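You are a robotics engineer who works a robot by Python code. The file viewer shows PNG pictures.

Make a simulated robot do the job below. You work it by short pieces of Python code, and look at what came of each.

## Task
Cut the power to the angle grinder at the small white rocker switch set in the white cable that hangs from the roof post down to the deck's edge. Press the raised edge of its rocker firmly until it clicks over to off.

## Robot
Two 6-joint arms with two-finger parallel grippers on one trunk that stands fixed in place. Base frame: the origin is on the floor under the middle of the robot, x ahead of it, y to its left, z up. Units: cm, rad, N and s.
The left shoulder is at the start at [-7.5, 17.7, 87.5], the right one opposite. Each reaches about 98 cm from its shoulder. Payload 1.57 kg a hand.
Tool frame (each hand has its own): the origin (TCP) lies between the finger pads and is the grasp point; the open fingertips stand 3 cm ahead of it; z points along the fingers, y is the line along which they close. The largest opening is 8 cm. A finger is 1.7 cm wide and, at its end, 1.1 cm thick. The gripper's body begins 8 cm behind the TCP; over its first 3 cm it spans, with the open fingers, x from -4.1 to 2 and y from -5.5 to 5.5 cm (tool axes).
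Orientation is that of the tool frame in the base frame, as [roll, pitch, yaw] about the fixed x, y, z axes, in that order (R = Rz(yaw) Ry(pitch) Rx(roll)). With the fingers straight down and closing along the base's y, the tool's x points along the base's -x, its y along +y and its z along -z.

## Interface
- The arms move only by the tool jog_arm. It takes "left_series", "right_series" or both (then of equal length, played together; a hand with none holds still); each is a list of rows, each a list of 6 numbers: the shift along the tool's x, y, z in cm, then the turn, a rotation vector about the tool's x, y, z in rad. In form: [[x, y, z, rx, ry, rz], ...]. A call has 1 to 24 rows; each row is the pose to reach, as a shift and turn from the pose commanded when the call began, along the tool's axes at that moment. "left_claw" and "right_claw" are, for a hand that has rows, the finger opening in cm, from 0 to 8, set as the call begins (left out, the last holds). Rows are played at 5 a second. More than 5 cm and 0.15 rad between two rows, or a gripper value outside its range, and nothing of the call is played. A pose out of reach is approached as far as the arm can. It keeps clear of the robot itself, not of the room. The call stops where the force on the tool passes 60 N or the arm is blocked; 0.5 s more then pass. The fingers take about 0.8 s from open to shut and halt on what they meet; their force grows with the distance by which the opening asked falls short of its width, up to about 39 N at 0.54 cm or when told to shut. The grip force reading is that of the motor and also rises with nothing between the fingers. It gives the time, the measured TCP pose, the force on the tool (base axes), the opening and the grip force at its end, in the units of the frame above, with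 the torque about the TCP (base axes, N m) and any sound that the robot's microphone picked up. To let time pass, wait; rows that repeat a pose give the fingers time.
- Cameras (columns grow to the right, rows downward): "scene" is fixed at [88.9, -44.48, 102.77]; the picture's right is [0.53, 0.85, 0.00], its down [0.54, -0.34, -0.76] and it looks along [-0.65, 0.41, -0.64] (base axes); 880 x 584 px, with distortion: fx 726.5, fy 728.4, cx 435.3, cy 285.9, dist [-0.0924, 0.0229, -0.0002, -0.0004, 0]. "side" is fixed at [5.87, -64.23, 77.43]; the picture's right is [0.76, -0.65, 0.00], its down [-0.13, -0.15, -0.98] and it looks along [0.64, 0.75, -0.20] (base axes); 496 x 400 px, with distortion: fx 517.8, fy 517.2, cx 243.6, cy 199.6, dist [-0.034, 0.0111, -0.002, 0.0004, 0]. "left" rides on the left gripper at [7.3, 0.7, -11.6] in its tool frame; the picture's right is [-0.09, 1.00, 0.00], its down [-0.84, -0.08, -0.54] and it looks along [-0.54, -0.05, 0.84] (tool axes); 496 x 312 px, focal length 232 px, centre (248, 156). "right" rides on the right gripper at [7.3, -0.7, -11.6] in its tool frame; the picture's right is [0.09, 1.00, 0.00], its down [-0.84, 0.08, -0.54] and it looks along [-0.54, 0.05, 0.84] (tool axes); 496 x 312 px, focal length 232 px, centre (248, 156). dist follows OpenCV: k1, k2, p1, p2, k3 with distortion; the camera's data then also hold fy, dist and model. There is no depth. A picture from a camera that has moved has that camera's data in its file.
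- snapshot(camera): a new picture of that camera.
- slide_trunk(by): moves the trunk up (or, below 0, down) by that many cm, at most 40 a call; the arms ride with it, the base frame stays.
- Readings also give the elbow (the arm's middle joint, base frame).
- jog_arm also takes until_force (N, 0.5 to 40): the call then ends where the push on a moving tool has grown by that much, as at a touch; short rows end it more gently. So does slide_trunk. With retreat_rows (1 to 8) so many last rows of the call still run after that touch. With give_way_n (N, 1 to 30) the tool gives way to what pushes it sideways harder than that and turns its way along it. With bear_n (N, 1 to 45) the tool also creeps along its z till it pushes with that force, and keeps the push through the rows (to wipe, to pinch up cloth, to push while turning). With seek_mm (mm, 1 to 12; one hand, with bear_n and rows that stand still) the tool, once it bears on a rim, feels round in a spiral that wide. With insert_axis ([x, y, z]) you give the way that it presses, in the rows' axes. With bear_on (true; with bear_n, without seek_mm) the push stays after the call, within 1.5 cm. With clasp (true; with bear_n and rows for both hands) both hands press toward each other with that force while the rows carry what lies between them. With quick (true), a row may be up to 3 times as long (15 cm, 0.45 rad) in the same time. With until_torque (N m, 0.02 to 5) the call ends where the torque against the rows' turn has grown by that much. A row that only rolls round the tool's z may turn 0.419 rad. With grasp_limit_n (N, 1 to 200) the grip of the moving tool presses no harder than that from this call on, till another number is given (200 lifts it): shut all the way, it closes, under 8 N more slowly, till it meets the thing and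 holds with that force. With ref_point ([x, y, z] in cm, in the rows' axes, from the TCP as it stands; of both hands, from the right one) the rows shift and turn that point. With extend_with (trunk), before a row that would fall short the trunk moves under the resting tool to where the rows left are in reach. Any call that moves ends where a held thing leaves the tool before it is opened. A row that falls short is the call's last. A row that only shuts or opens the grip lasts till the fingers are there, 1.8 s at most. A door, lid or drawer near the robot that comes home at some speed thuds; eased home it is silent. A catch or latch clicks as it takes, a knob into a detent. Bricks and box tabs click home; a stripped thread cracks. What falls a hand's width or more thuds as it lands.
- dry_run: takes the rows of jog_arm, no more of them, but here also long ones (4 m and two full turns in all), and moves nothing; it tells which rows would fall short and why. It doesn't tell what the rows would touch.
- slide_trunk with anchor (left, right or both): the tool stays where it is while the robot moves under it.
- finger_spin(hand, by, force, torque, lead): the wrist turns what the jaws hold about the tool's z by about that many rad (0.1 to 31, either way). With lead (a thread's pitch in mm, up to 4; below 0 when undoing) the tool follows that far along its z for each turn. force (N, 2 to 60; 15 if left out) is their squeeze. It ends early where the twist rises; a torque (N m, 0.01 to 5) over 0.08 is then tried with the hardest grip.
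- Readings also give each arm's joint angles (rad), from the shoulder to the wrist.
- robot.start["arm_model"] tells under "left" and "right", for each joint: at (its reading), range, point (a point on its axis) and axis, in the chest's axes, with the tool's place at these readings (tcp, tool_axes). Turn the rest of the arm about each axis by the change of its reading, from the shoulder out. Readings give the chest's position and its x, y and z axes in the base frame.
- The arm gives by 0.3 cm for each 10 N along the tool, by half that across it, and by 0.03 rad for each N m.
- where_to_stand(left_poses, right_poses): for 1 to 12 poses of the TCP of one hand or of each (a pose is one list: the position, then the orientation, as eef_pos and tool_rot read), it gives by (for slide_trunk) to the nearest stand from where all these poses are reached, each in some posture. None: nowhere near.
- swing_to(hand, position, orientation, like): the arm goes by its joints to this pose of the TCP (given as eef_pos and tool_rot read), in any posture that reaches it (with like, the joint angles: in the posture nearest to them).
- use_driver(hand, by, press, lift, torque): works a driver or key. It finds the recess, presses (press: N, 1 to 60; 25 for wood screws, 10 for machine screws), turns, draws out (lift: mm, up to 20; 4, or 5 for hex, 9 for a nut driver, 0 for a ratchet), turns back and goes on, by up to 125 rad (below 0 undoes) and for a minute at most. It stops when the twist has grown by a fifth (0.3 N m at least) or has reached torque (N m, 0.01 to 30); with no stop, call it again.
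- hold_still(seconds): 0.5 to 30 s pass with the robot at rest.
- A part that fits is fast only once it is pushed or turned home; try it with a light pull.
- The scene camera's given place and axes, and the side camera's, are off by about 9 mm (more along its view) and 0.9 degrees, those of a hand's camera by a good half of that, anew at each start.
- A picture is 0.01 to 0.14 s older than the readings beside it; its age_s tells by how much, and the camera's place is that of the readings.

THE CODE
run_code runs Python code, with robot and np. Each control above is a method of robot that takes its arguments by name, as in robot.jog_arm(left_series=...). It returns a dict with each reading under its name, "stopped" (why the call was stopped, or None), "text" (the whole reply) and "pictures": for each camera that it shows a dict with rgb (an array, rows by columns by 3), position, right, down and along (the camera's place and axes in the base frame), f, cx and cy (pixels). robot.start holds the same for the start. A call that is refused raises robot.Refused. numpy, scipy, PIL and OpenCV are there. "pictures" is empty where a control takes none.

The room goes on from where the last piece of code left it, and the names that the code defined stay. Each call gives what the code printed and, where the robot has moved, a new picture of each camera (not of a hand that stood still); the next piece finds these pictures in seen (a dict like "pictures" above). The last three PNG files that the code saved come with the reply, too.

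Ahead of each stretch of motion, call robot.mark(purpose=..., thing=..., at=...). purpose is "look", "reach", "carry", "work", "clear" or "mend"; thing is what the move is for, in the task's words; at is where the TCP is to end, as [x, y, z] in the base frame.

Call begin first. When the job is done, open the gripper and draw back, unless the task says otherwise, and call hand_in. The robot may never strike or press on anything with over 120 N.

Request:
begin()

```text
The code runs in /workdir/runs/start0.
t: 0.0
left_eef_pos: [49.44, 3.59, 68.58]
left_tool_rot: [-3.141, 0.0, 3.141]
left_ft_force: [-0.1, 0.1, 0.9]
left_moment: [0.02, -0.03, -0.02]
left_grip_width: 8.0
left_gripper_force: 0.0
left_joint angles: [-0.251, 0.579, 0.0, 2.044, -0.049, 1.379, 0.255]
left_elbow: [15.95, 12.89, 111.99]
right_eef_pos: [33.36, -30.89, 70.19]
right_tool_rot: [-3.141, 0.0, -3.141]
right_ft_force: [0.6, 1.1, 0.0]
right_moment: [0.03, -0.01, 0.0]
right_grip_width: 8.01
right_gripper_force: 0.2
right_joint angles: [0.323, 0.218, 0.0, 2.292, 0.063, 1.384, -0.33]
right_elbow: [6.28, -19.94, 119.09]
trunk travel left (down, up): [-15.6, 17.2]
chest position: [-10.41, -0.04, 87.99]
chest axes: [[0.9806, 0.0, -0.196], [0.0, 1.0, 0.0], [0.196, 0.0, 0.9806]]
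at 0 s; pictures: scene, right, left, side
```

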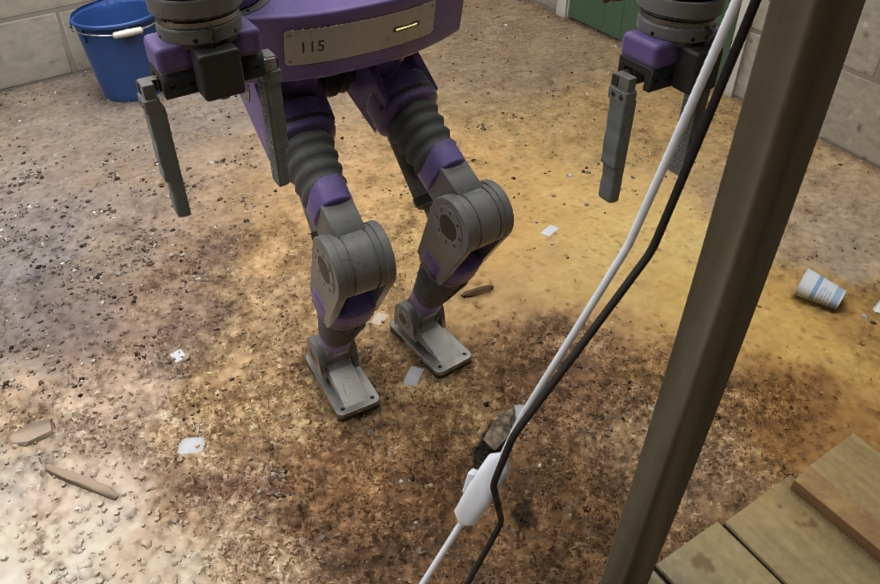

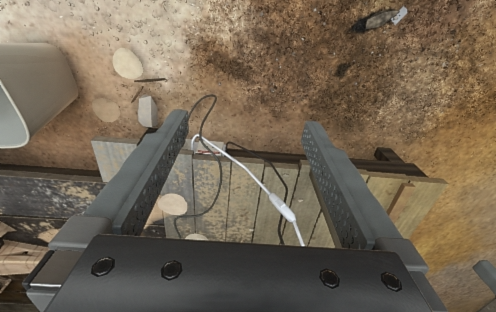

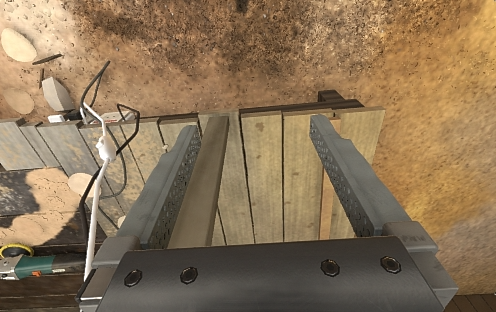

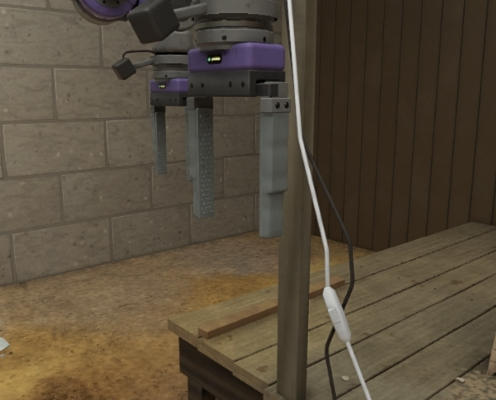

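```python
from PIL import Image
import cv2
S=robot.start
print(S.keys())
for k,p in S['pictures'].items():
    print(k,{a:(b if a!='rgb' else b.shape) for a,b in p.items()})
print(S['arm_model'])
def crop(p,box,s,name):
    im=Image.fromarray(p['rgb']).crop(box); im=im.resize((im.width*s,im.height*s),Image.BICUBIC); im.save(name)
P=S['pictures']
crop(P['scene'],(420,420,550,560),7,'a.png')
crop(P['side'],(300,270,380,360),10,'b.png')
crop(P['right'],(250,170,320,245),12,'c.png')
```

```text
dict_keys(['stopped', 'text', 't', 'left_eef_pos', 'left_tool_rot', 'left_ft_force', 'left_moment', 'left_grip_width', 'left_gripper_force', 'left_joint angles', 'left_elbow', 'right_eef_pos', 'right_tool_rot', 'right_ft_force', 'right_moment', 'right_grip_width', 'right_gripper_force', 'right_joint angles', 'right_elbow', 'trunk travel left (down, up)', 'chest position', 'chest axes', 'pictures', 'arm_model'])
scene {'position': array([ 88.9 , -44.48, 102.77]), 'right': array([0.5346, 0.8451, 0.    ]), 'down': array([ 0.5445, -0.3445, -0.7647]), 'along': array([-0.6463,  0.4089, -0.6443]), 'f': 726.5, 'cx': 435.3, 'cy': 285.9, 'fy': 728.4, 'dist': array([-0.0924,  0.0229, -0.0002, -0.0004,  0.    ]), 'model': 'radial', 'age_s': 0.02, 'rgb': (584, 880, 3)}
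right {'position': array([ 25.92, -31.57,  81.9 ]), 'right': array([-9.130e-02,  9.958e-01, -5.000e-04]), 'down': array([0.8382, 0.0772, 0.5399]), 'along': array([ 0.5376,  0.0489, -0.8418]), 'f': 232.4, 'cx': 248.0, 'cy': 156.0, 'age_s': 0.032, 'rgb': (312, 496, 3)}
left {'position': array([42.  ,  4.22, 80.23]), 'right': array([ 0.0928,  0.9956, -0.    ]), 'down': array([ 0.8362, -0.0778,  0.5429]), 'along': array([ 0.5405, -0.0505, -0.8399]), 'f': 232.4, 'cx': 248.0, 'cy': 156.0, 'age_s': 0.024, 'rgb': (312, 496, 3)}
side {'position': array([  5.87, -64.23,  77.43]), 'right': array([ 0.7615, -0.6482,  0.    ]), 'down': array([-0.1282, -0.1506, -0.9802]), 'along': array([ 0.6354,  0.7465, -0.1978]), 'f': 517.8, 'cx': 243.6, 'cy': 199.6, 'fy': 517.2, 'dist': array([-0.034 ,  0.0111, -0.002 ,  0.0004,  0.    ]), 'model': 'radial', 'age_s': 0.04, 'rgb': (400, 496, 3)}
{'left': {'at': [-0.25063, 0.57927, 0.0, 2.04308, -0.04939, 1.37951, 0.25534], 'range': [[-2.25147, 2.25147], [-0.90757, 1.46608], [0.0, 0.0], [0.48869, 2.9147], [-2.86234, 2.86234], [-2.00713, 2.00713], [-3.00197, 3.00197]], 'point': [[3.0, 17.66, -16.19], [3.0, 17.66, 0.0], [8.46, 16.26, 8.62], [21.2, 13.0, 28.72], [48.53, 6.0, 14.31], [58.22, 3.52, 14.31], [59.49, 3.51, 7.94]], 'axis': [[0.0, 0.0, 1.0], [0.0, 0.0, 0.0], [0.0, 0.0, 0.0], [0.0, 0.0, 0.0], [-0.9687, 0.2481, 0.0], [0.2478, 0.9676, 0.0493], [-0.1962, 0.0003, 0.9806]], 'slides': [False, False, False, False, False, False, False], 'tcp': [62.53, 3.51, -7.26], 'tool_axes': [[-0.9806, 0.0001, -0.1962], [0.0001, 1.0, -0.0002], [0.1962, -0.0003, -0.9806]]}, 'right': {'at': [0.32323, 0.21747, 0.0, 2.29179, 0.06336, 1.38387, -0.32917], 'range': [[-2.25147, 2.25147], [-0.90757, 1.46608], [0.0, 0.0], [0.48869, 2.9147], [-2.86234, 2.86234], [-2.00713, 2.00713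], [-3.00197, 3.00197]], 'point': [[3.0, -17.66, -16.19], [3.0, -17.66, 0.0], [5.11, -18.36, 10.05], [10.02, -20.01, 33.51], [32.58, -27.57, 12.6], [42.07, -30.74, 12.6], [43.34, -30.75, 6.22]], 'axis': [[0.0, 0.0, -1.0], [0.0, 0.0, 0.0], [0.0, 0.0, 0.0], [0.0, 0.0, 0.0], [0.9482, -0.3177, 0.0], [0.317, 0.9463, 0.0633], [0.196, -0.0001, -0.9806]], 'slides': [False, False, False, False, False, False, False], 'tcp': [46.38, -30.75, -8.98], 'tool_axes': [[-0.9806, 0.0, -0.196], [0.0, 1.0, -0.0001], [0.196, -0.0001, -0.9806]]}}
at 0 s; pictures: a.png, b.png, c.png
```

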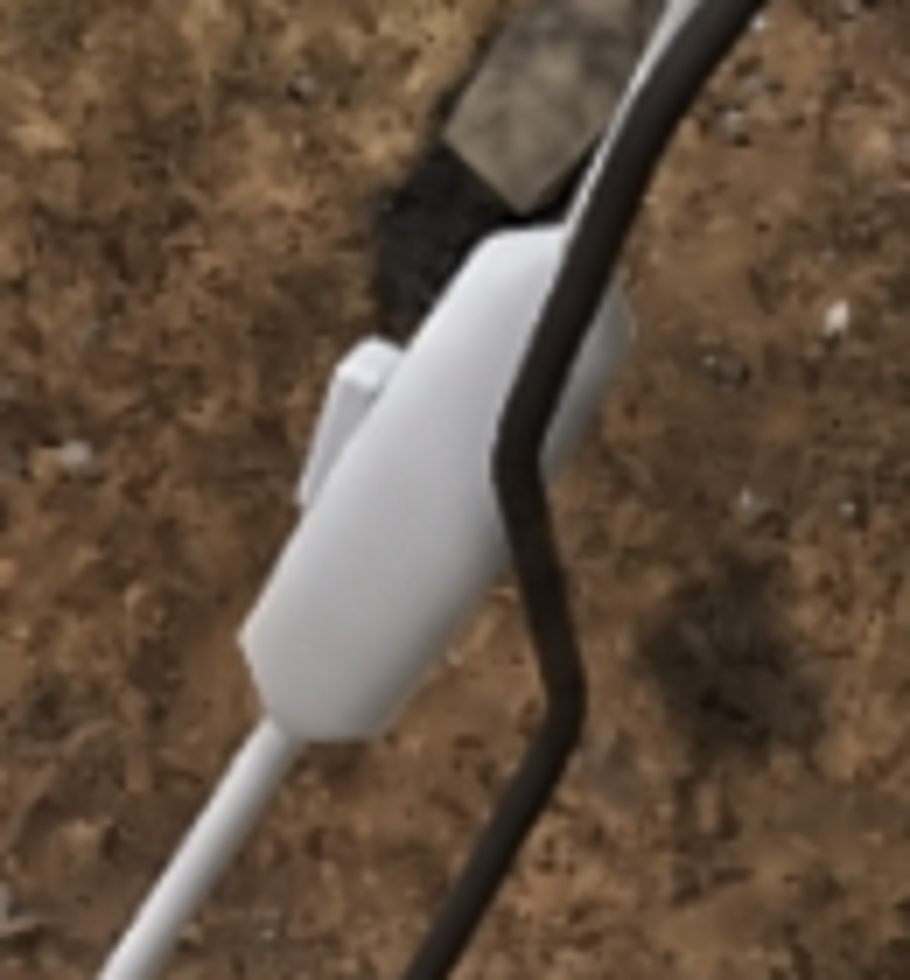

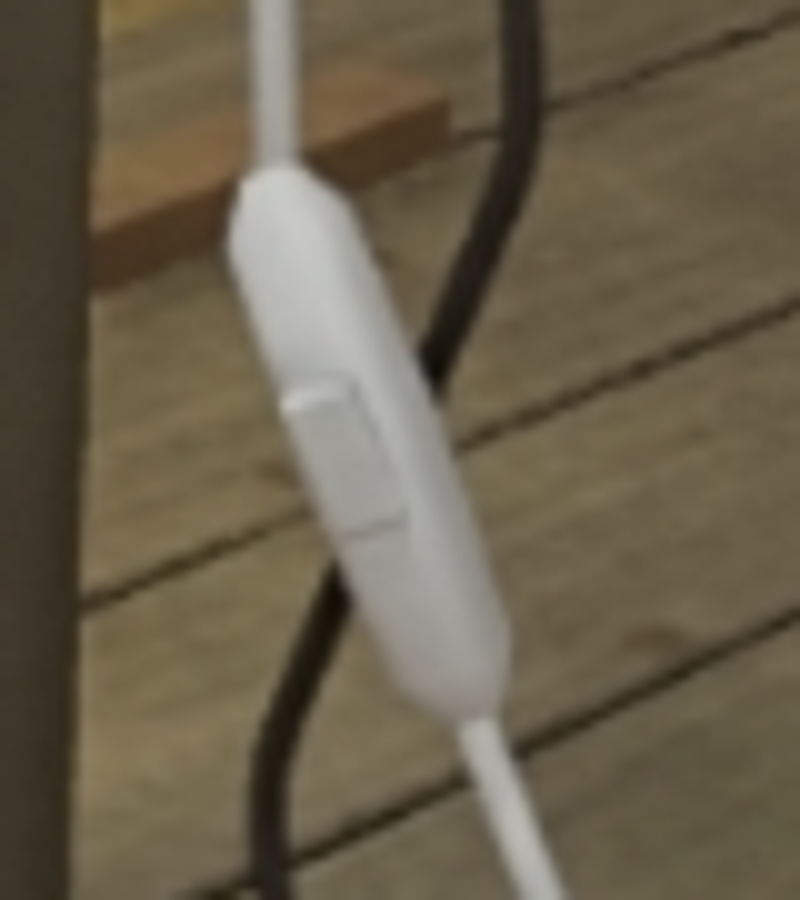

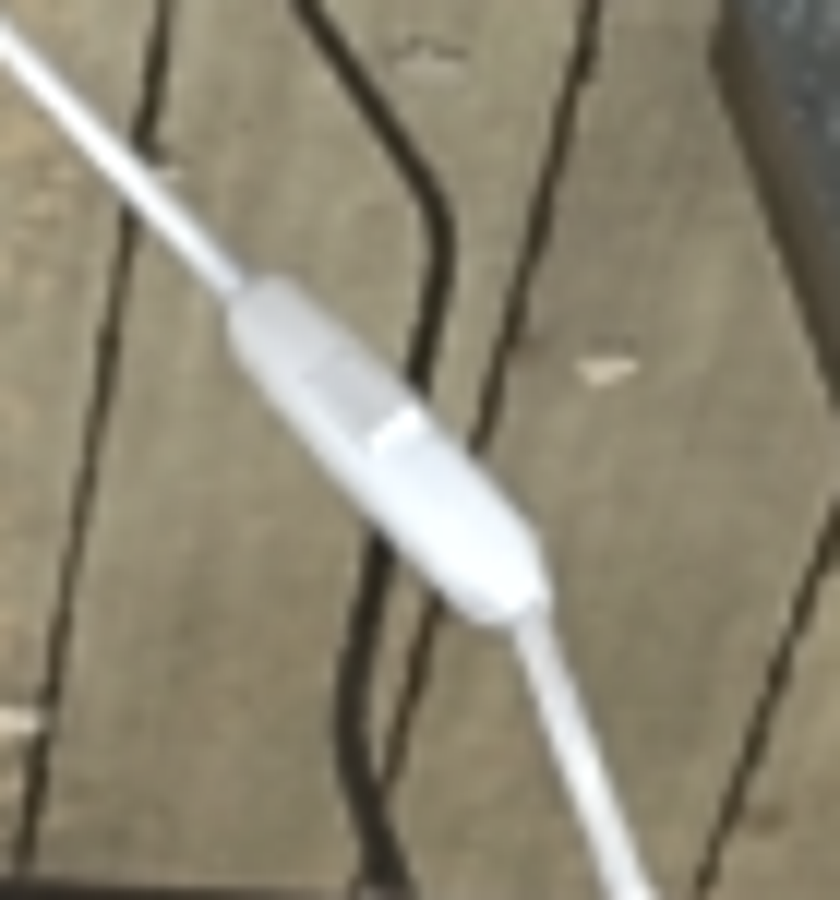

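```python
def ray(p,u,v):
    fy=p.get('fy',p['f'])
    if 'dist' in p:
        K=np.array([[p['f'],0,p['cx']],[0,fy,p['cy']],[0,0,1.]])
        x,y=cv2.undistortPoints(np.array([[[u,v]]],float),K,np.array(p['dist'],float))[0,0]
    else: x,y=(u-p['cx'])/p['f'],(v-p['cy'])/fy
    d=x*np.array(p['right'])+y*np.array(p['down'])+np.array(p['along'])
    return np.array(p['position'],float),d/np.linalg.norm(d)
def proj(p,X):
    X=np.atleast_2d(X)-np.array(p['position'])
    z=X@p['along'];x=X@p['right']/z;y=X@p['down']/z
    if 'dist' in p:
        k1,k2,p1,p2,k3=p['dist'];r=x*x+y*y;s=1+k1*r+k2*r*r
        x,y=x*s+2*p1*x*y+p2*(r+2*x*x),y*s+p1*(r+2*y*y)+2*p2*x*y
    return np.stack([p['f']*x+p['cx'],p.get('fy',p['f'])*y+p['cy']],1)
def tri(obs):
    A=np.zeros((3,3));b=np.zeros(3);R=[ray(*o) for o in obs]
    for o,d in R:
        M=np.eye(3)-np.outer(d,d);A+=M;b+=M@o
    X=np.linalg.solve(A,b)
    return X.round(2),[round(float(np.linalg.norm(np.cross(X-o,d))),2) for o,d in R]
sc=lambda x,y:(P['scene'],420+x/7-.5,420+y/7-.5)
sd=lambda x,y:(P['side'],300+x/10-.5,270+y/10-.5)
rt=lambda x,y:(P['right'],250+x/12-.5,170+y/12-.5)
print('top',tri([sc(578,245),sd(275,175),rt(522,610)]))
print('bot',tri([sc(288,725),sd(476,715),rt(240,297)]))
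print('rock top',tri([sc(352,358),sd(315,402),rt(392,428)]))
print('rock bot',tri([sc(305,500),sd(375,528),rt(325,365)]))
crop(P['left'],(60,50,170,240),6,'a.png')
crop(P['right'],(130,80,380,260),4,'b.png')
crop(P['side'],(240,0,420,400),3,'c.png')
```

```text
top (array([ 59.47, -19.41,  51.07]), [0.46, 0.11, 0.42])
bot (array([ 59.49, -23.46,  44.14]), [0.28, 0.15, 0.4])
rock top (array([ 57.94, -21.58,  48.73]), [0.33, 0.07, 0.34])
rock bot (array([ 58.34, -22.45,  46.96]), [0.24, 0.11, 0.32])
at 0 s; pictures: a.png, b.png, c.png
```

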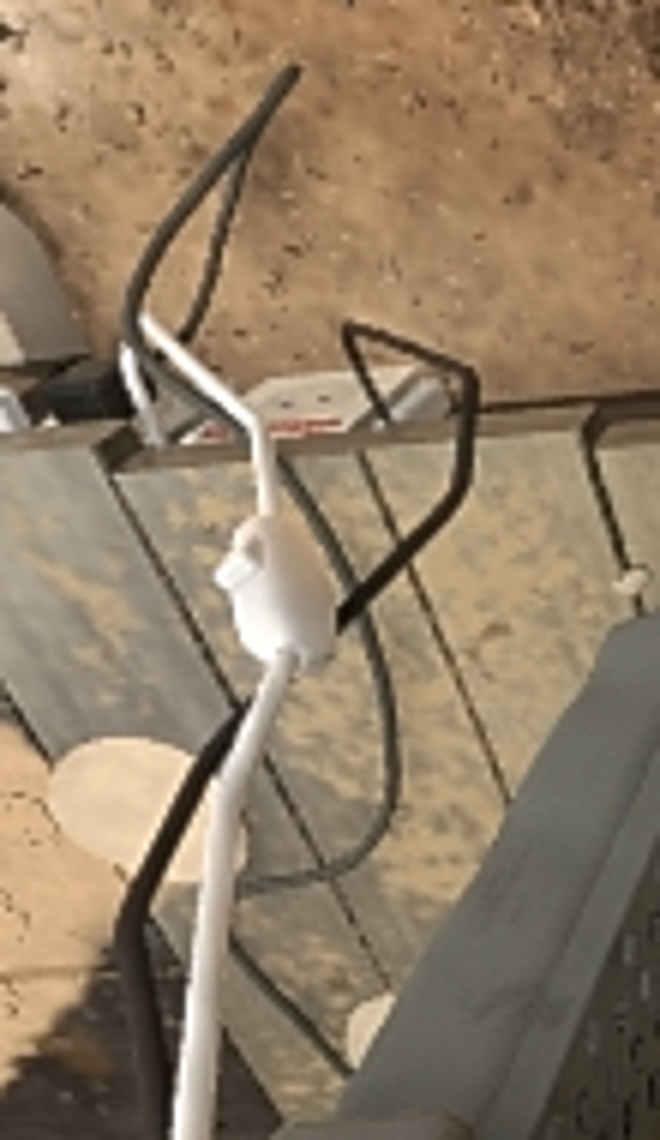

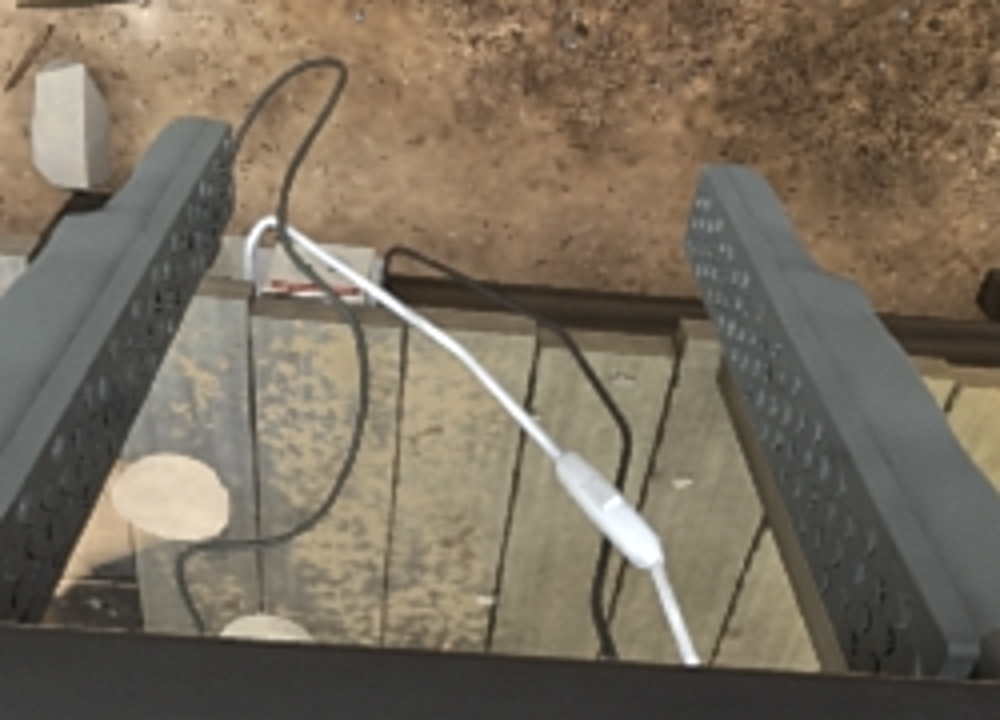

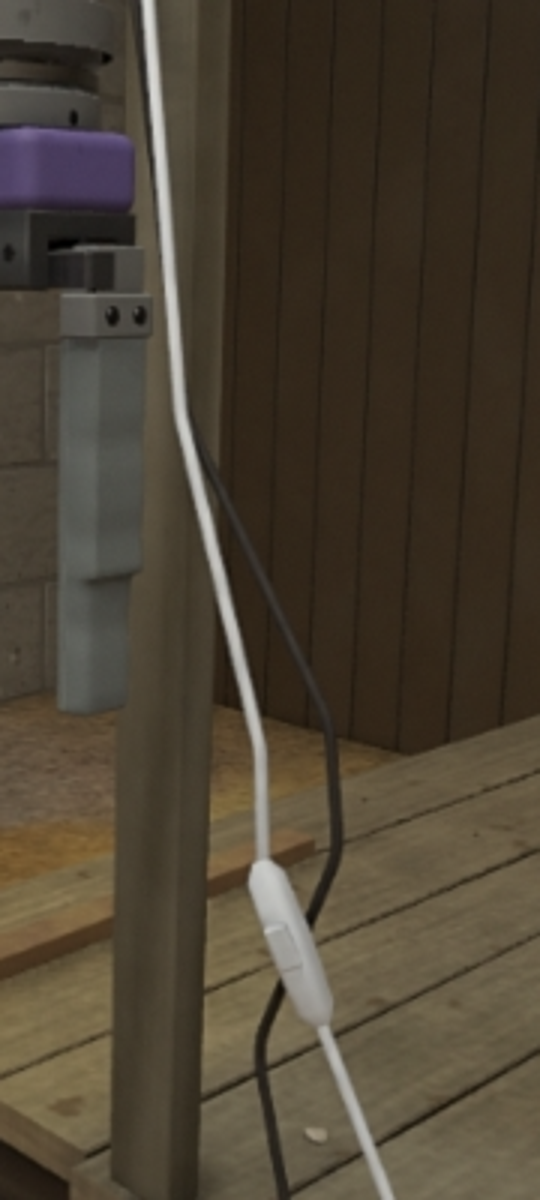

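```python
lf=lambda x,y:(P['left'],60+x/6-.5,50+y/6-.5)
r4=lambda x,y:(P['right'],130+x/4-.5,80+y/4-.5)
s3=lambda x,y:(P['side'],240+x/3-.5,y/3-.5)
print('top',tri([sc(578,245),sd(275,175),rt(522,610),lf(290,655)]))
print('rock top',tri([sc(352,358),sd(315,402),rt(392,428),lf(228,565)]))
print('black k1',tri([(P['scene'],652,250),s3(190,420)]))
print('black k2',tri([(P['scene'],520,425),s3(330,725),lf(130,925)]))
print('black k3',tri([sc(517,450),s3(336,860),rt(350,730)]))
print('black k4',tri([sc(568,715),s3(261,1055),rt(442,230),lf(460,490)]))
print('white k1',tri([(P['scene'],627,247),s3(182,420)]))
print('white k2',tri([(P['scene'],521,417),s3(261,750),lf(228,790)]))
print('white low',tri([r4(462,353),lf(258,425)]), tri([r4(272,220),lf(135,315)]))
print('black low',tri([r4(560,330),lf(470,375)]), tri([r4(393,250),lf(348,327)]))
print('grey loop',tri([r4(338,65),lf(295,70)]))
print('deck corner',tri([(P['right'],447,182),(P['left'],385,110),(P['side'],168,321)]))
# average several frames for less grain
def avg(cam,n=6):
    ps=[robot.snapshot(camera=cam)['pictures'][cam] for i in range(n)]
    p=dict(ps[-1]);p['rgb']=np.mean([q['rgb'] for q in ps],0).astype(np.uint8);return p
P0={c:avg(c) for c in ['scene','side','left','right']}
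crop(P0['scene'],(420,420,550,560),7,'a.png')
crop(P0['side'],(300,270,380,360),10,'b.png')
crop(P0['left'],(85,125,130,175),18,'c.png')
```

```text
top (array([ 59.55, -19.22,  50.85]), [0.43, 0.08, 0.56, 0.37])
rock top (array([ 58.01, -21.41,  48.53]), [0.3, 0.07, 0.46, 0.32])
black k1 (array([ 63.08, -10.2 ,  71.42]), [0.65, 0.65])
black k2 (array([ 62.12, -20.09,  57.71]), [0.73, 0.73, 0.14])
black k3 (array([ 61.76, -21.94,  51.51]), [0.4, 0.26, 0.37])
black k4 (array([ 60.07, -19.06,  40.78]), [0.43, 0.13, 0.53, 0.35])
white k1 (array([ 61.63, -11.18,  71.4 ]), [0.45, 0.45])
white k2 (array([ 60.1 , -18.  ,  55.94]), [0.25, 0.41, 0.32])
white low (array([ 59.97, -29.16,  33.87]), [0.19, 0.19]) (array([ 60.3 , -44.07,  17.66]), [0.18, 0.18])
black low (array([ 59.98, -22.65,  30.48]), [0.13, 0.13]) (array([ 61.95, -34.56,  17.62]), [0.34, 0.34])
grey loop (array([ 52.68, -40.92,   2.59]), [0.2, 0.2])
deck corner (array([67.82, 37.23, 23.23]), [0.38, 0.17, 0.28])
at 0 s; pictures: a.png, b.png, c.png
```

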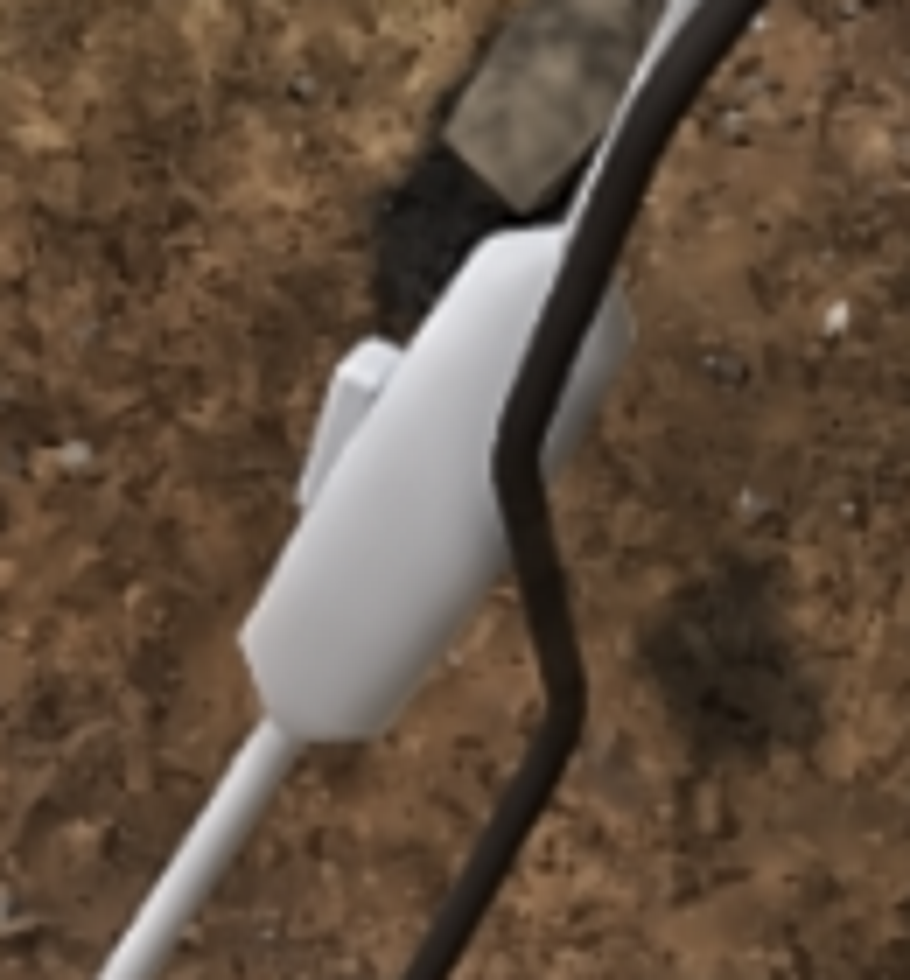

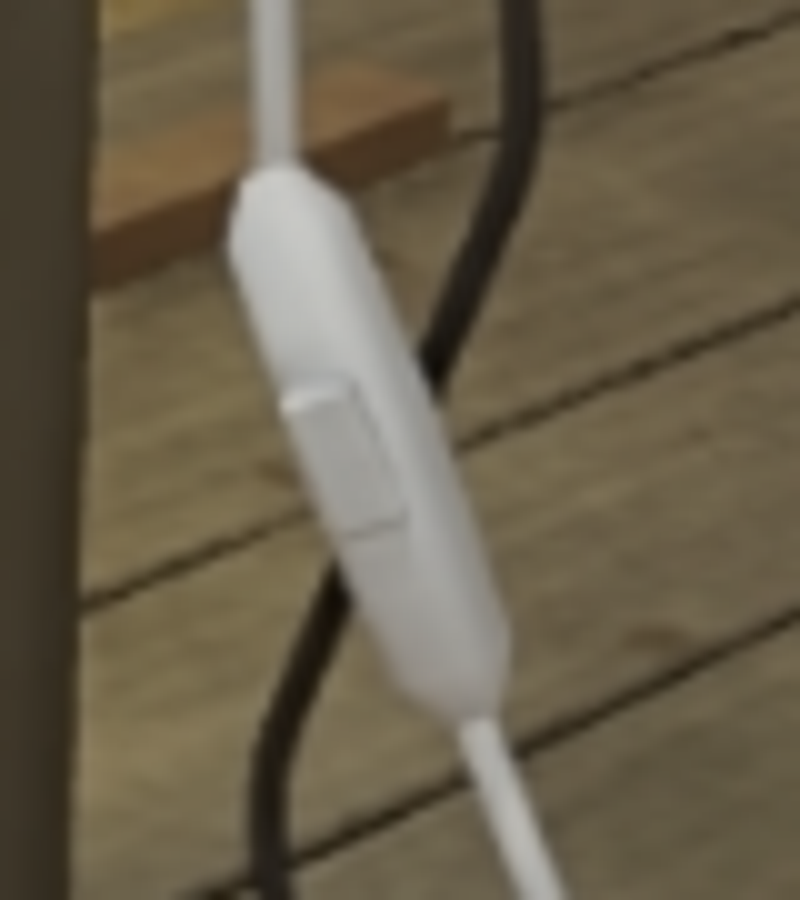

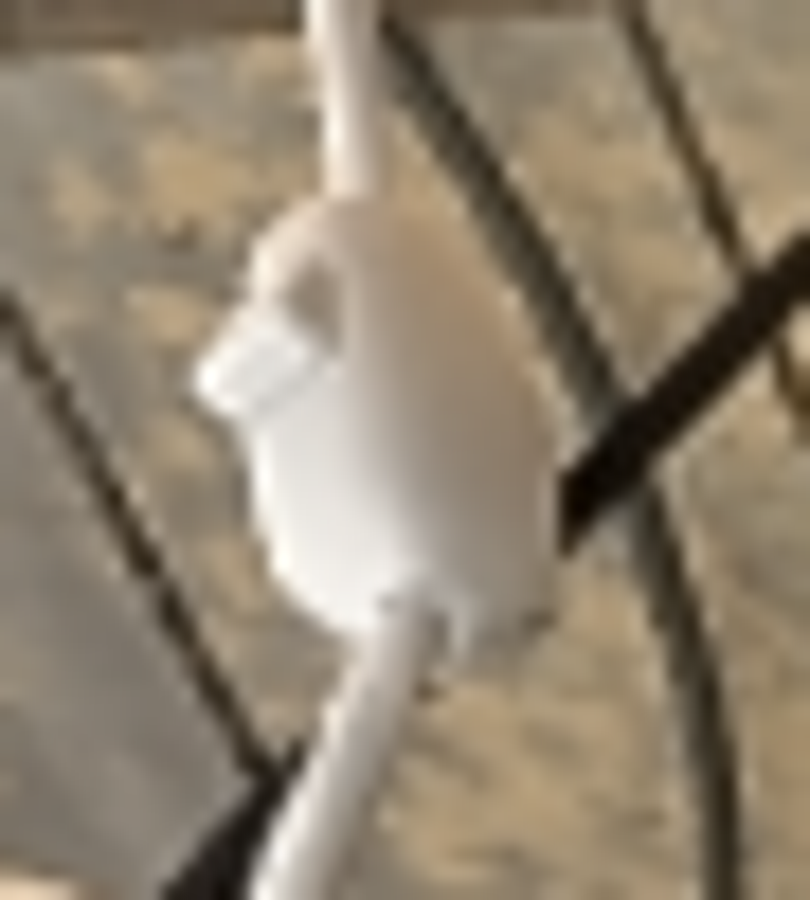

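```python
from scipy.optimize import least_squares
from scipy.spatial.transform import Rotation as Rot, Slerp
l18=lambda x,y:(P['left'],85+x/18-.5,125+y/18-.5)
# switch frame: columns a (up the cable), n (rocker normal), w=a x n
a0=np.array([0,.5,.866]);n0=np.array([-.906,-.366,.211]);n0-=a0*(a0@n0);n0/=np.linalg.norm(n0);a0/=np.linalg.norm(a0)
F0=np.stack([a0,n0,np.cross(a0,n0)],1)
obs={'scene':{'T':sc(578,245),'B':sc(288,725),'U+':sc(338,370),'U-':sc(368,338),'L+':sc(300,497)},
'side':{'T':sd(275,175),'B':sd(476,715),'U-':sd(283,410),'U+':sd(350,393),'L+':sd(408,518),'L-':sd(343,537)},
'right':{'T':rt(522,610),'B':rt(240,297),'U+':rt(368,440),'U-':rt(413,405),'L+':rt(300,380),'L-':rt(345,345)},
'left':{'T':l18(410,600),'U+':l18(195,378),'U-':l18(255,310)}}
def pts(x):
    F=Rot.from_rotvec(x[3:6]).as_matrix()@F0;h,su,nu,sl,nl,hw=x[6:12]
    L={'T':[h,0,0],'B':[-h,0,0],'U+':[su,nu,hw],'U-':[su,nu,-hw],'L+':[sl,nl,hw],'L-':[sl,nl,-hw]}
    return F,{k:x[:3]+F@np.array(v) for k,v in L.items()}
def res(x):
    F,Q=pts(x);r=[]
    for i,(c,o) in enumerate(obs.items()):
        off=x[12+2*i:14+2*i]
        for k,(p,u,v) in o.items():
            r+=list((proj(p,Q[k])[0]+off-[u,v])/(1.5 if k in 'TB' else .5))
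        r+=list(off/{'scene':9,'side':6,'right':2,'left':2}[c])
    return np.array(r)
s=least_squares(res,np.r_[59.5,-21.4,47.6,0,0,0,4,.9,1.7,-1,1.3,.5,np.zeros(8)])
F,Q=pts(s.x);print(s.x.round(2),s.cost);print(F.T.round(3));print({k:v.round(2) for k,v in Q.items()})
a,n,w=F.T;U=(Q['U+']+Q['U-'])/2;C=s.x[:3]
Rt=np.stack([-a,np.cross(-n,-a),-n],1)
pre=U+a*0.25+n*(3+5)
print(pre,Rot.from_matrix(Rt).as_euler('xyz'))
R0=Rot.from_euler('xyz',S['right_tool_rot']).as_matrix();p0=np.array(S['right_eef_pos'])
def rows_to(p0,R0,p1,R1,N):
    rv=Rot.from_matrix(R0.T@R1).as_rotvec();d=R0.T@(p1-p0)
    t=np.arange(1,N+1)/N;t=t*t*(3-2*t)
    return [list(np.r_[d*k,rv*k]) for k in t]
rows=rows_to(p0,R0,pre,Rt,18)
print(np.linalg.norm(rows[-1][3:]),np.linalg.norm(rows[-1][:3]))
end=list(np.r_[R0.T@(pre-7*n-p0),rows[-1][3:]])
print(robot.dry_run(right_series=rows+[end])['text'])
print(robot.where_to_stand(right_poses=[list(np.r_[q,Rot.from_matrix(Rt).as_euler('xyz')]) for q in (pre,pre-7*n)])['text'])
crop(P0['scene'],(120,30,310,230),5,'a.png')
crop(P0['side'],(90,0,310,250),4,'b.png')
```

```text
[ 5.974e+01 -2.129e+01  4.700e+01 -1.000e-02  1.000e-02  4.000e-02
  4.070e+00  9.700e-01  1.730e+00 -9.400e-01  1.350e+00  4.700e-01
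  1.030e+00 -7.620e+00 -7.700e-01 -2.610e+00 -1.870e+00  2.400e-01
  6.400e-01 -7.600e-01] 5.473656735259124
[[-0.015  0.505  0.863]
 [-0.889 -0.401  0.219]
 [ 0.457 -0.764  0.455]]
{'T': array([ 59.67, -19.24,  50.52]), 'B': array([ 59.8 , -23.35,  43.49]), 'U+': array([ 58.4 , -21.86,  48.43]), 'U-': array([ 57.97, -21.14,  48.  ]), 'L+': array([ 58.77, -22.67,  46.7 ]), 'L-': array([ 58.34, -21.94,  46.27])}
[ 51.06219784 -24.5803524   50.18220295] [-2.01865208  1.04111622 -1.54011446]
1.5867438635762778 27.449797889501884
right hand would fall short: row 10, 11, 12, 13, 14, 15, 16, 17, 18, 19 (row 10: joint 3 at its end (1 is at the shoulder); short by 1.1 cm and 0.07 rad; another posture of the arm reaches the last pose; with extend_with the robot looks for a place from which the rows are in reach)
by: None
at 0 s; pictures: scene, side, a.png, b.png
```

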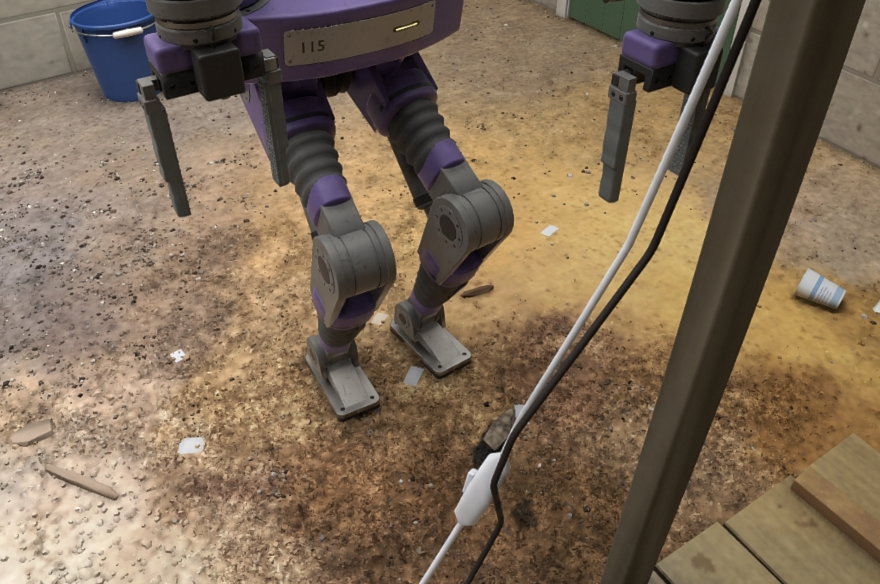

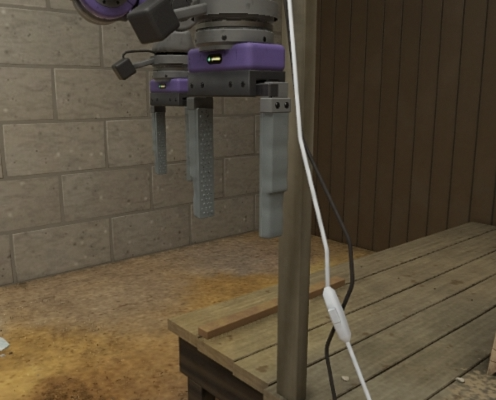

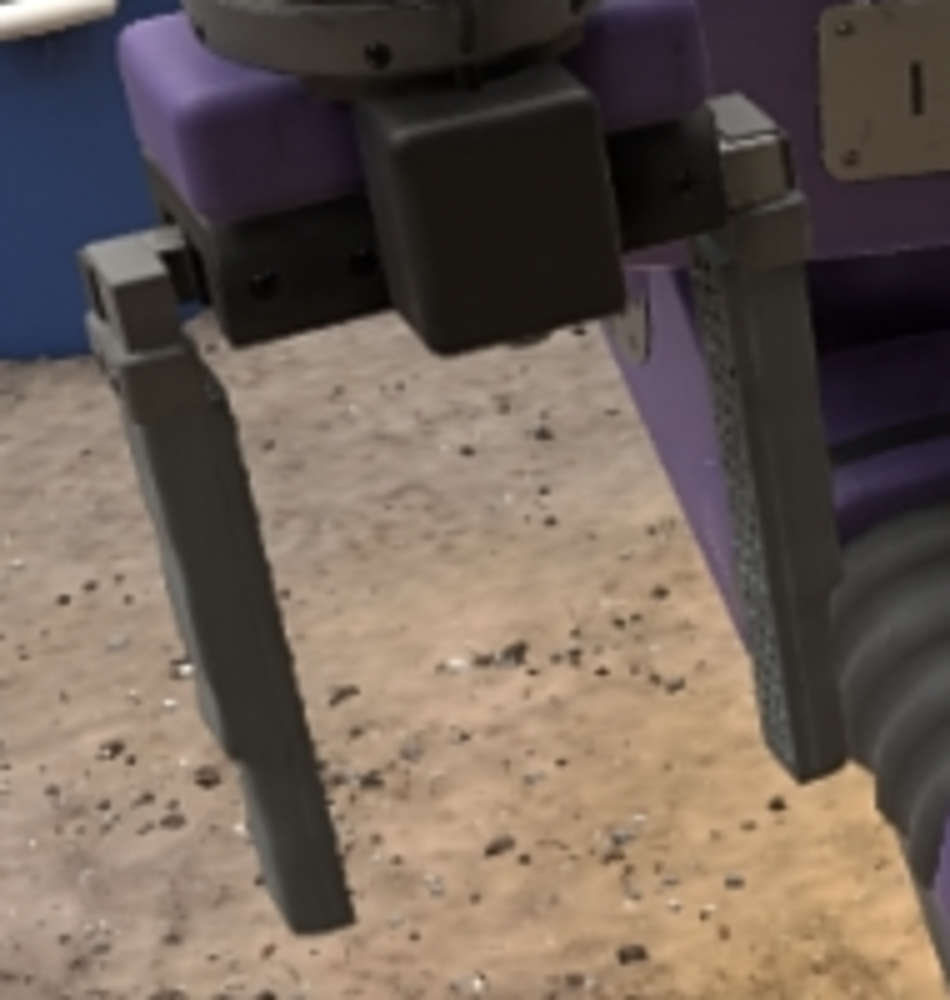

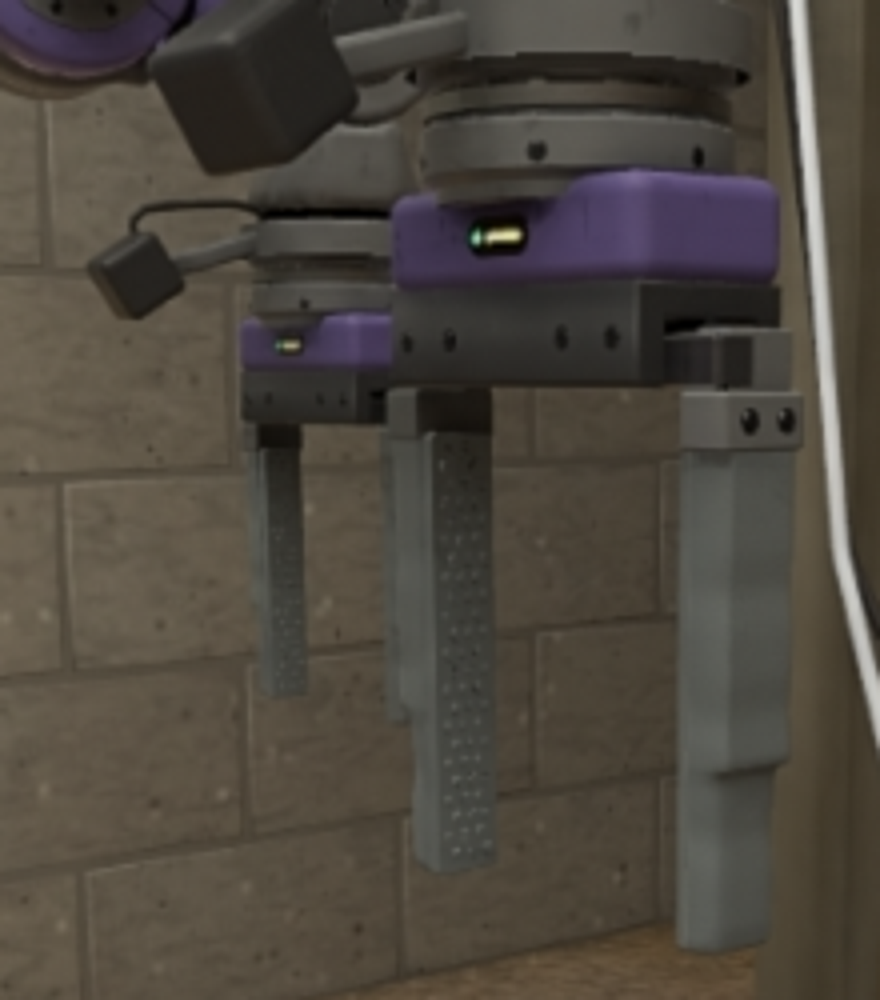

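```python
def toolR(th):
    z=-n*np.cos(th)-a*np.sin(th);y=-w;return np.stack([np.cross(y,z),y,z],1)
edge=np.array([-.85,0,3.0])
tgt=C+a*0.75+n*1.69
for thd in (28,32,36,40):
    Rt=toolR(np.radians(thd));pre=tgt+3.0*n-Rt@edge
    rows=rows_to(p0,R0,pre,Rt,16)
    end=list(np.r_[R0.T@(pre-5*n-p0),rows[-1][3:]])
    print(thd,pre.round(1),np.linalg.norm(rows[-1][3:]).round(2),np.linalg.norm(rows[-1][:3]).round(1),robot.dry_run(right_series=rows+[end])['text'])
```

```text
28 [ 52.8 -23.7  49.9] 1.18 29.0 right hand would fall short: row 15, 16 (row 15: joint 3 at its end (1 is at the shoulder); short by 0.9 cm and 0.035 rad; another posture of the arm reaches the last pose; with extend_with the robot looks for a place from which the rows are in reach)
32 [ 52.9 -23.6  50.1] 1.12 29.0 every row is in reach
36 [ 52.9 -23.4  50.2] 1.07 28.9 every row is in reach
40 [ 53.  -23.3  50.4] 1.02 28.9 every row is in reach
at 0 s; pictures: scene, side
```

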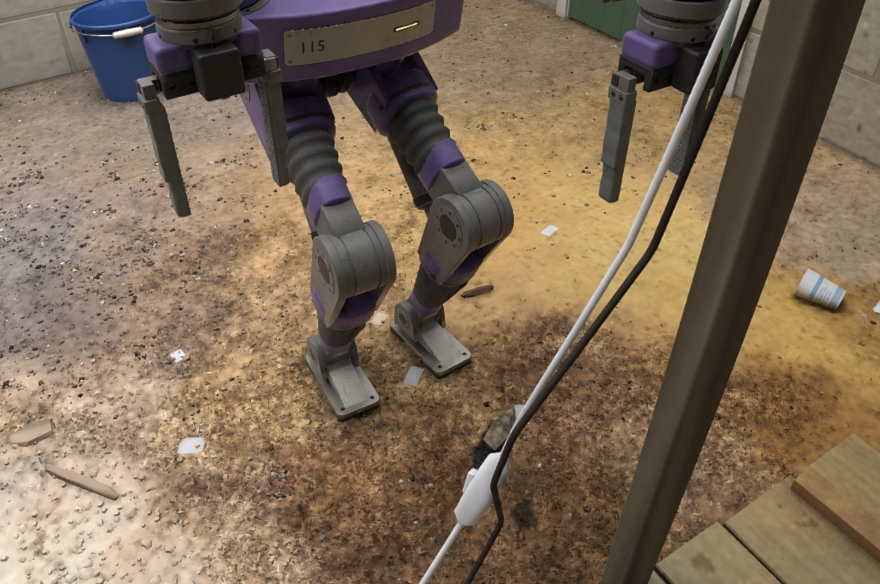

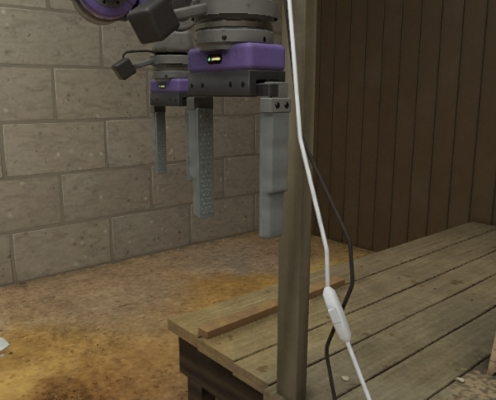

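```python
Rt=toolR(np.radians(35));pre=tgt+3.0*n-Rt@edge
rows=rows_to(p0,R0,pre,Rt,16)
robot.mark(purpose="reach",thing="the raised edge of the white switch's rocker",at=[float(v) for v in pre])
r1=robot.jog_arm(right_series=rows,right_claw=0)
print(r1['text'])
```

```text
t: 3.6
left_eef_pos: [49.44, 3.59, 68.58]
left_tool_rot: [-3.141, 0.0, 3.141]
left_ft_force: [0.1, -0.7, 0.6]
left_moment: [0.01, 0.0, -0.01]
left_grip_width: 8.0
left_gripper_force: 0.0
left_joint angles: [-0.251, 0.579, 0.0, 2.044, -0.049, 1.379, 0.255]
left_elbow: [15.95, 12.89, 111.99]
right_eef_pos: [52.9, -23.31, 50.05]
right_tool_rot: [-2.545, 0.617, -2.226]
right_ft_force: [0.4, -0.5, -0.1]
right_moment: [0.02, 0.01, 0.01]
right_grip_width: 0.0
right_gripper_force: 21.4
right_joint angles: [0.134, 1.047, 0.0, 2.871, 0.284, 0.571, -1.014]
right_elbow: [24.77, -21.57, 98.74]
right joints allow a turn about the tool's z of: [4.014, -1.92]
trunk travel left (down, up): [-15.6, 17.2]
chest position: [-10.4, -0.04, 87.99]
chest axes: [[0.9806, 0.0, -0.1961], [0.0, 1.0, 0.0], [0.1961, 0.0, 0.9806]]
at 4 s; pictures: scene, right, side
```

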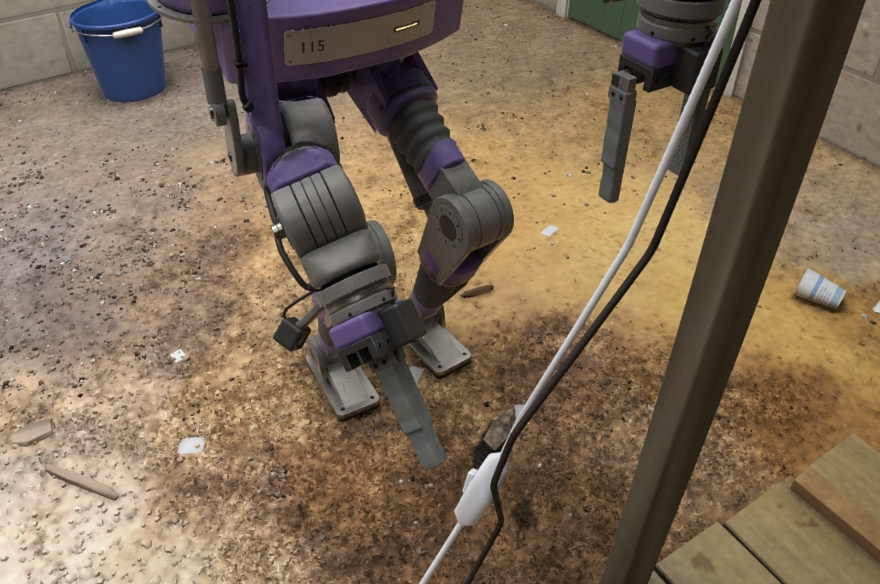

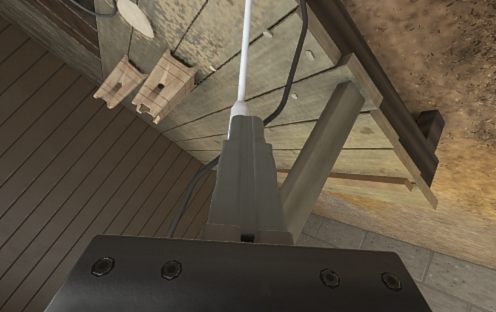

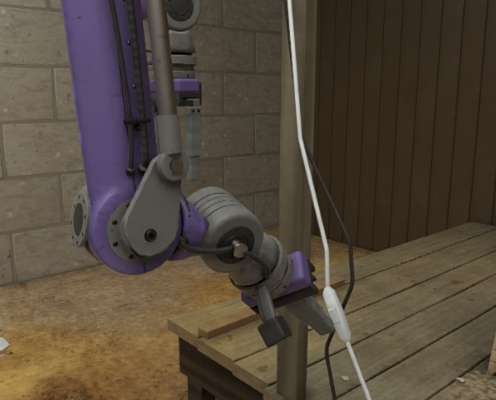

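```python
from PIL import ImageDraw
P1={c:avg(c,4) for c in ['scene','side','left','right']}
p1=np.array(r1['right_eef_pos']);R1=Rot.from_euler('xyz',r1['right_tool_rot']).as_matrix()
offs=dict(zip(['scene','side','right','left'],s.x[12:].reshape(4,2)))
def over(p,c,box,k,pp,RR,draw=True):
    im=Image.fromarray(p['rgb']).crop(box); im=im.resize((im.width*k,im.height*k),Image.BICUBIC);d=ImageDraw.Draw(im)
    def poly(X,col):
        q=(proj(p,np.array(X))+offs[c]+.5-box[:2])*k;d.line([tuple(v) for v in q],fill=col,width=1)
    if draw:
        poly([pp+RR@np.array([x,y,3]) for x,y in [(-.85,-1.1),(.85,-1.1),(.85,1.1),(-.85,1.1),(-.85,-1.1)]],'red')
        poly([pp+RR@np.array(v) for v in [(-.85,0,0),(-.85,0,3),(.85,0,3),(.85,0,0)]],'yellow')
        poly([Q[k] for k in ['U+','U-','L-','L+','U+']],'lime');poly([Q['T'],Q['B']],'cyan')
    return im
over(P1['scene'],'scene',(400,415,530,540),8,p1,R1).save('a.png')
im=Image.new('RGB',(1600,900));im.paste(over(P1['side'],'side',(290,270,370,360),10,p1,R1),(0,0));im.paste(over(P1['left'],'left',(60,85,140,175),10,p1,R1),(800,0));im.save('b.png')
over(P1['right'],'right',(205,80,290,180),10,p1,R1).save('c.png')
```

```text
at 4 s; pictures: a.png, b.png, c.png
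```

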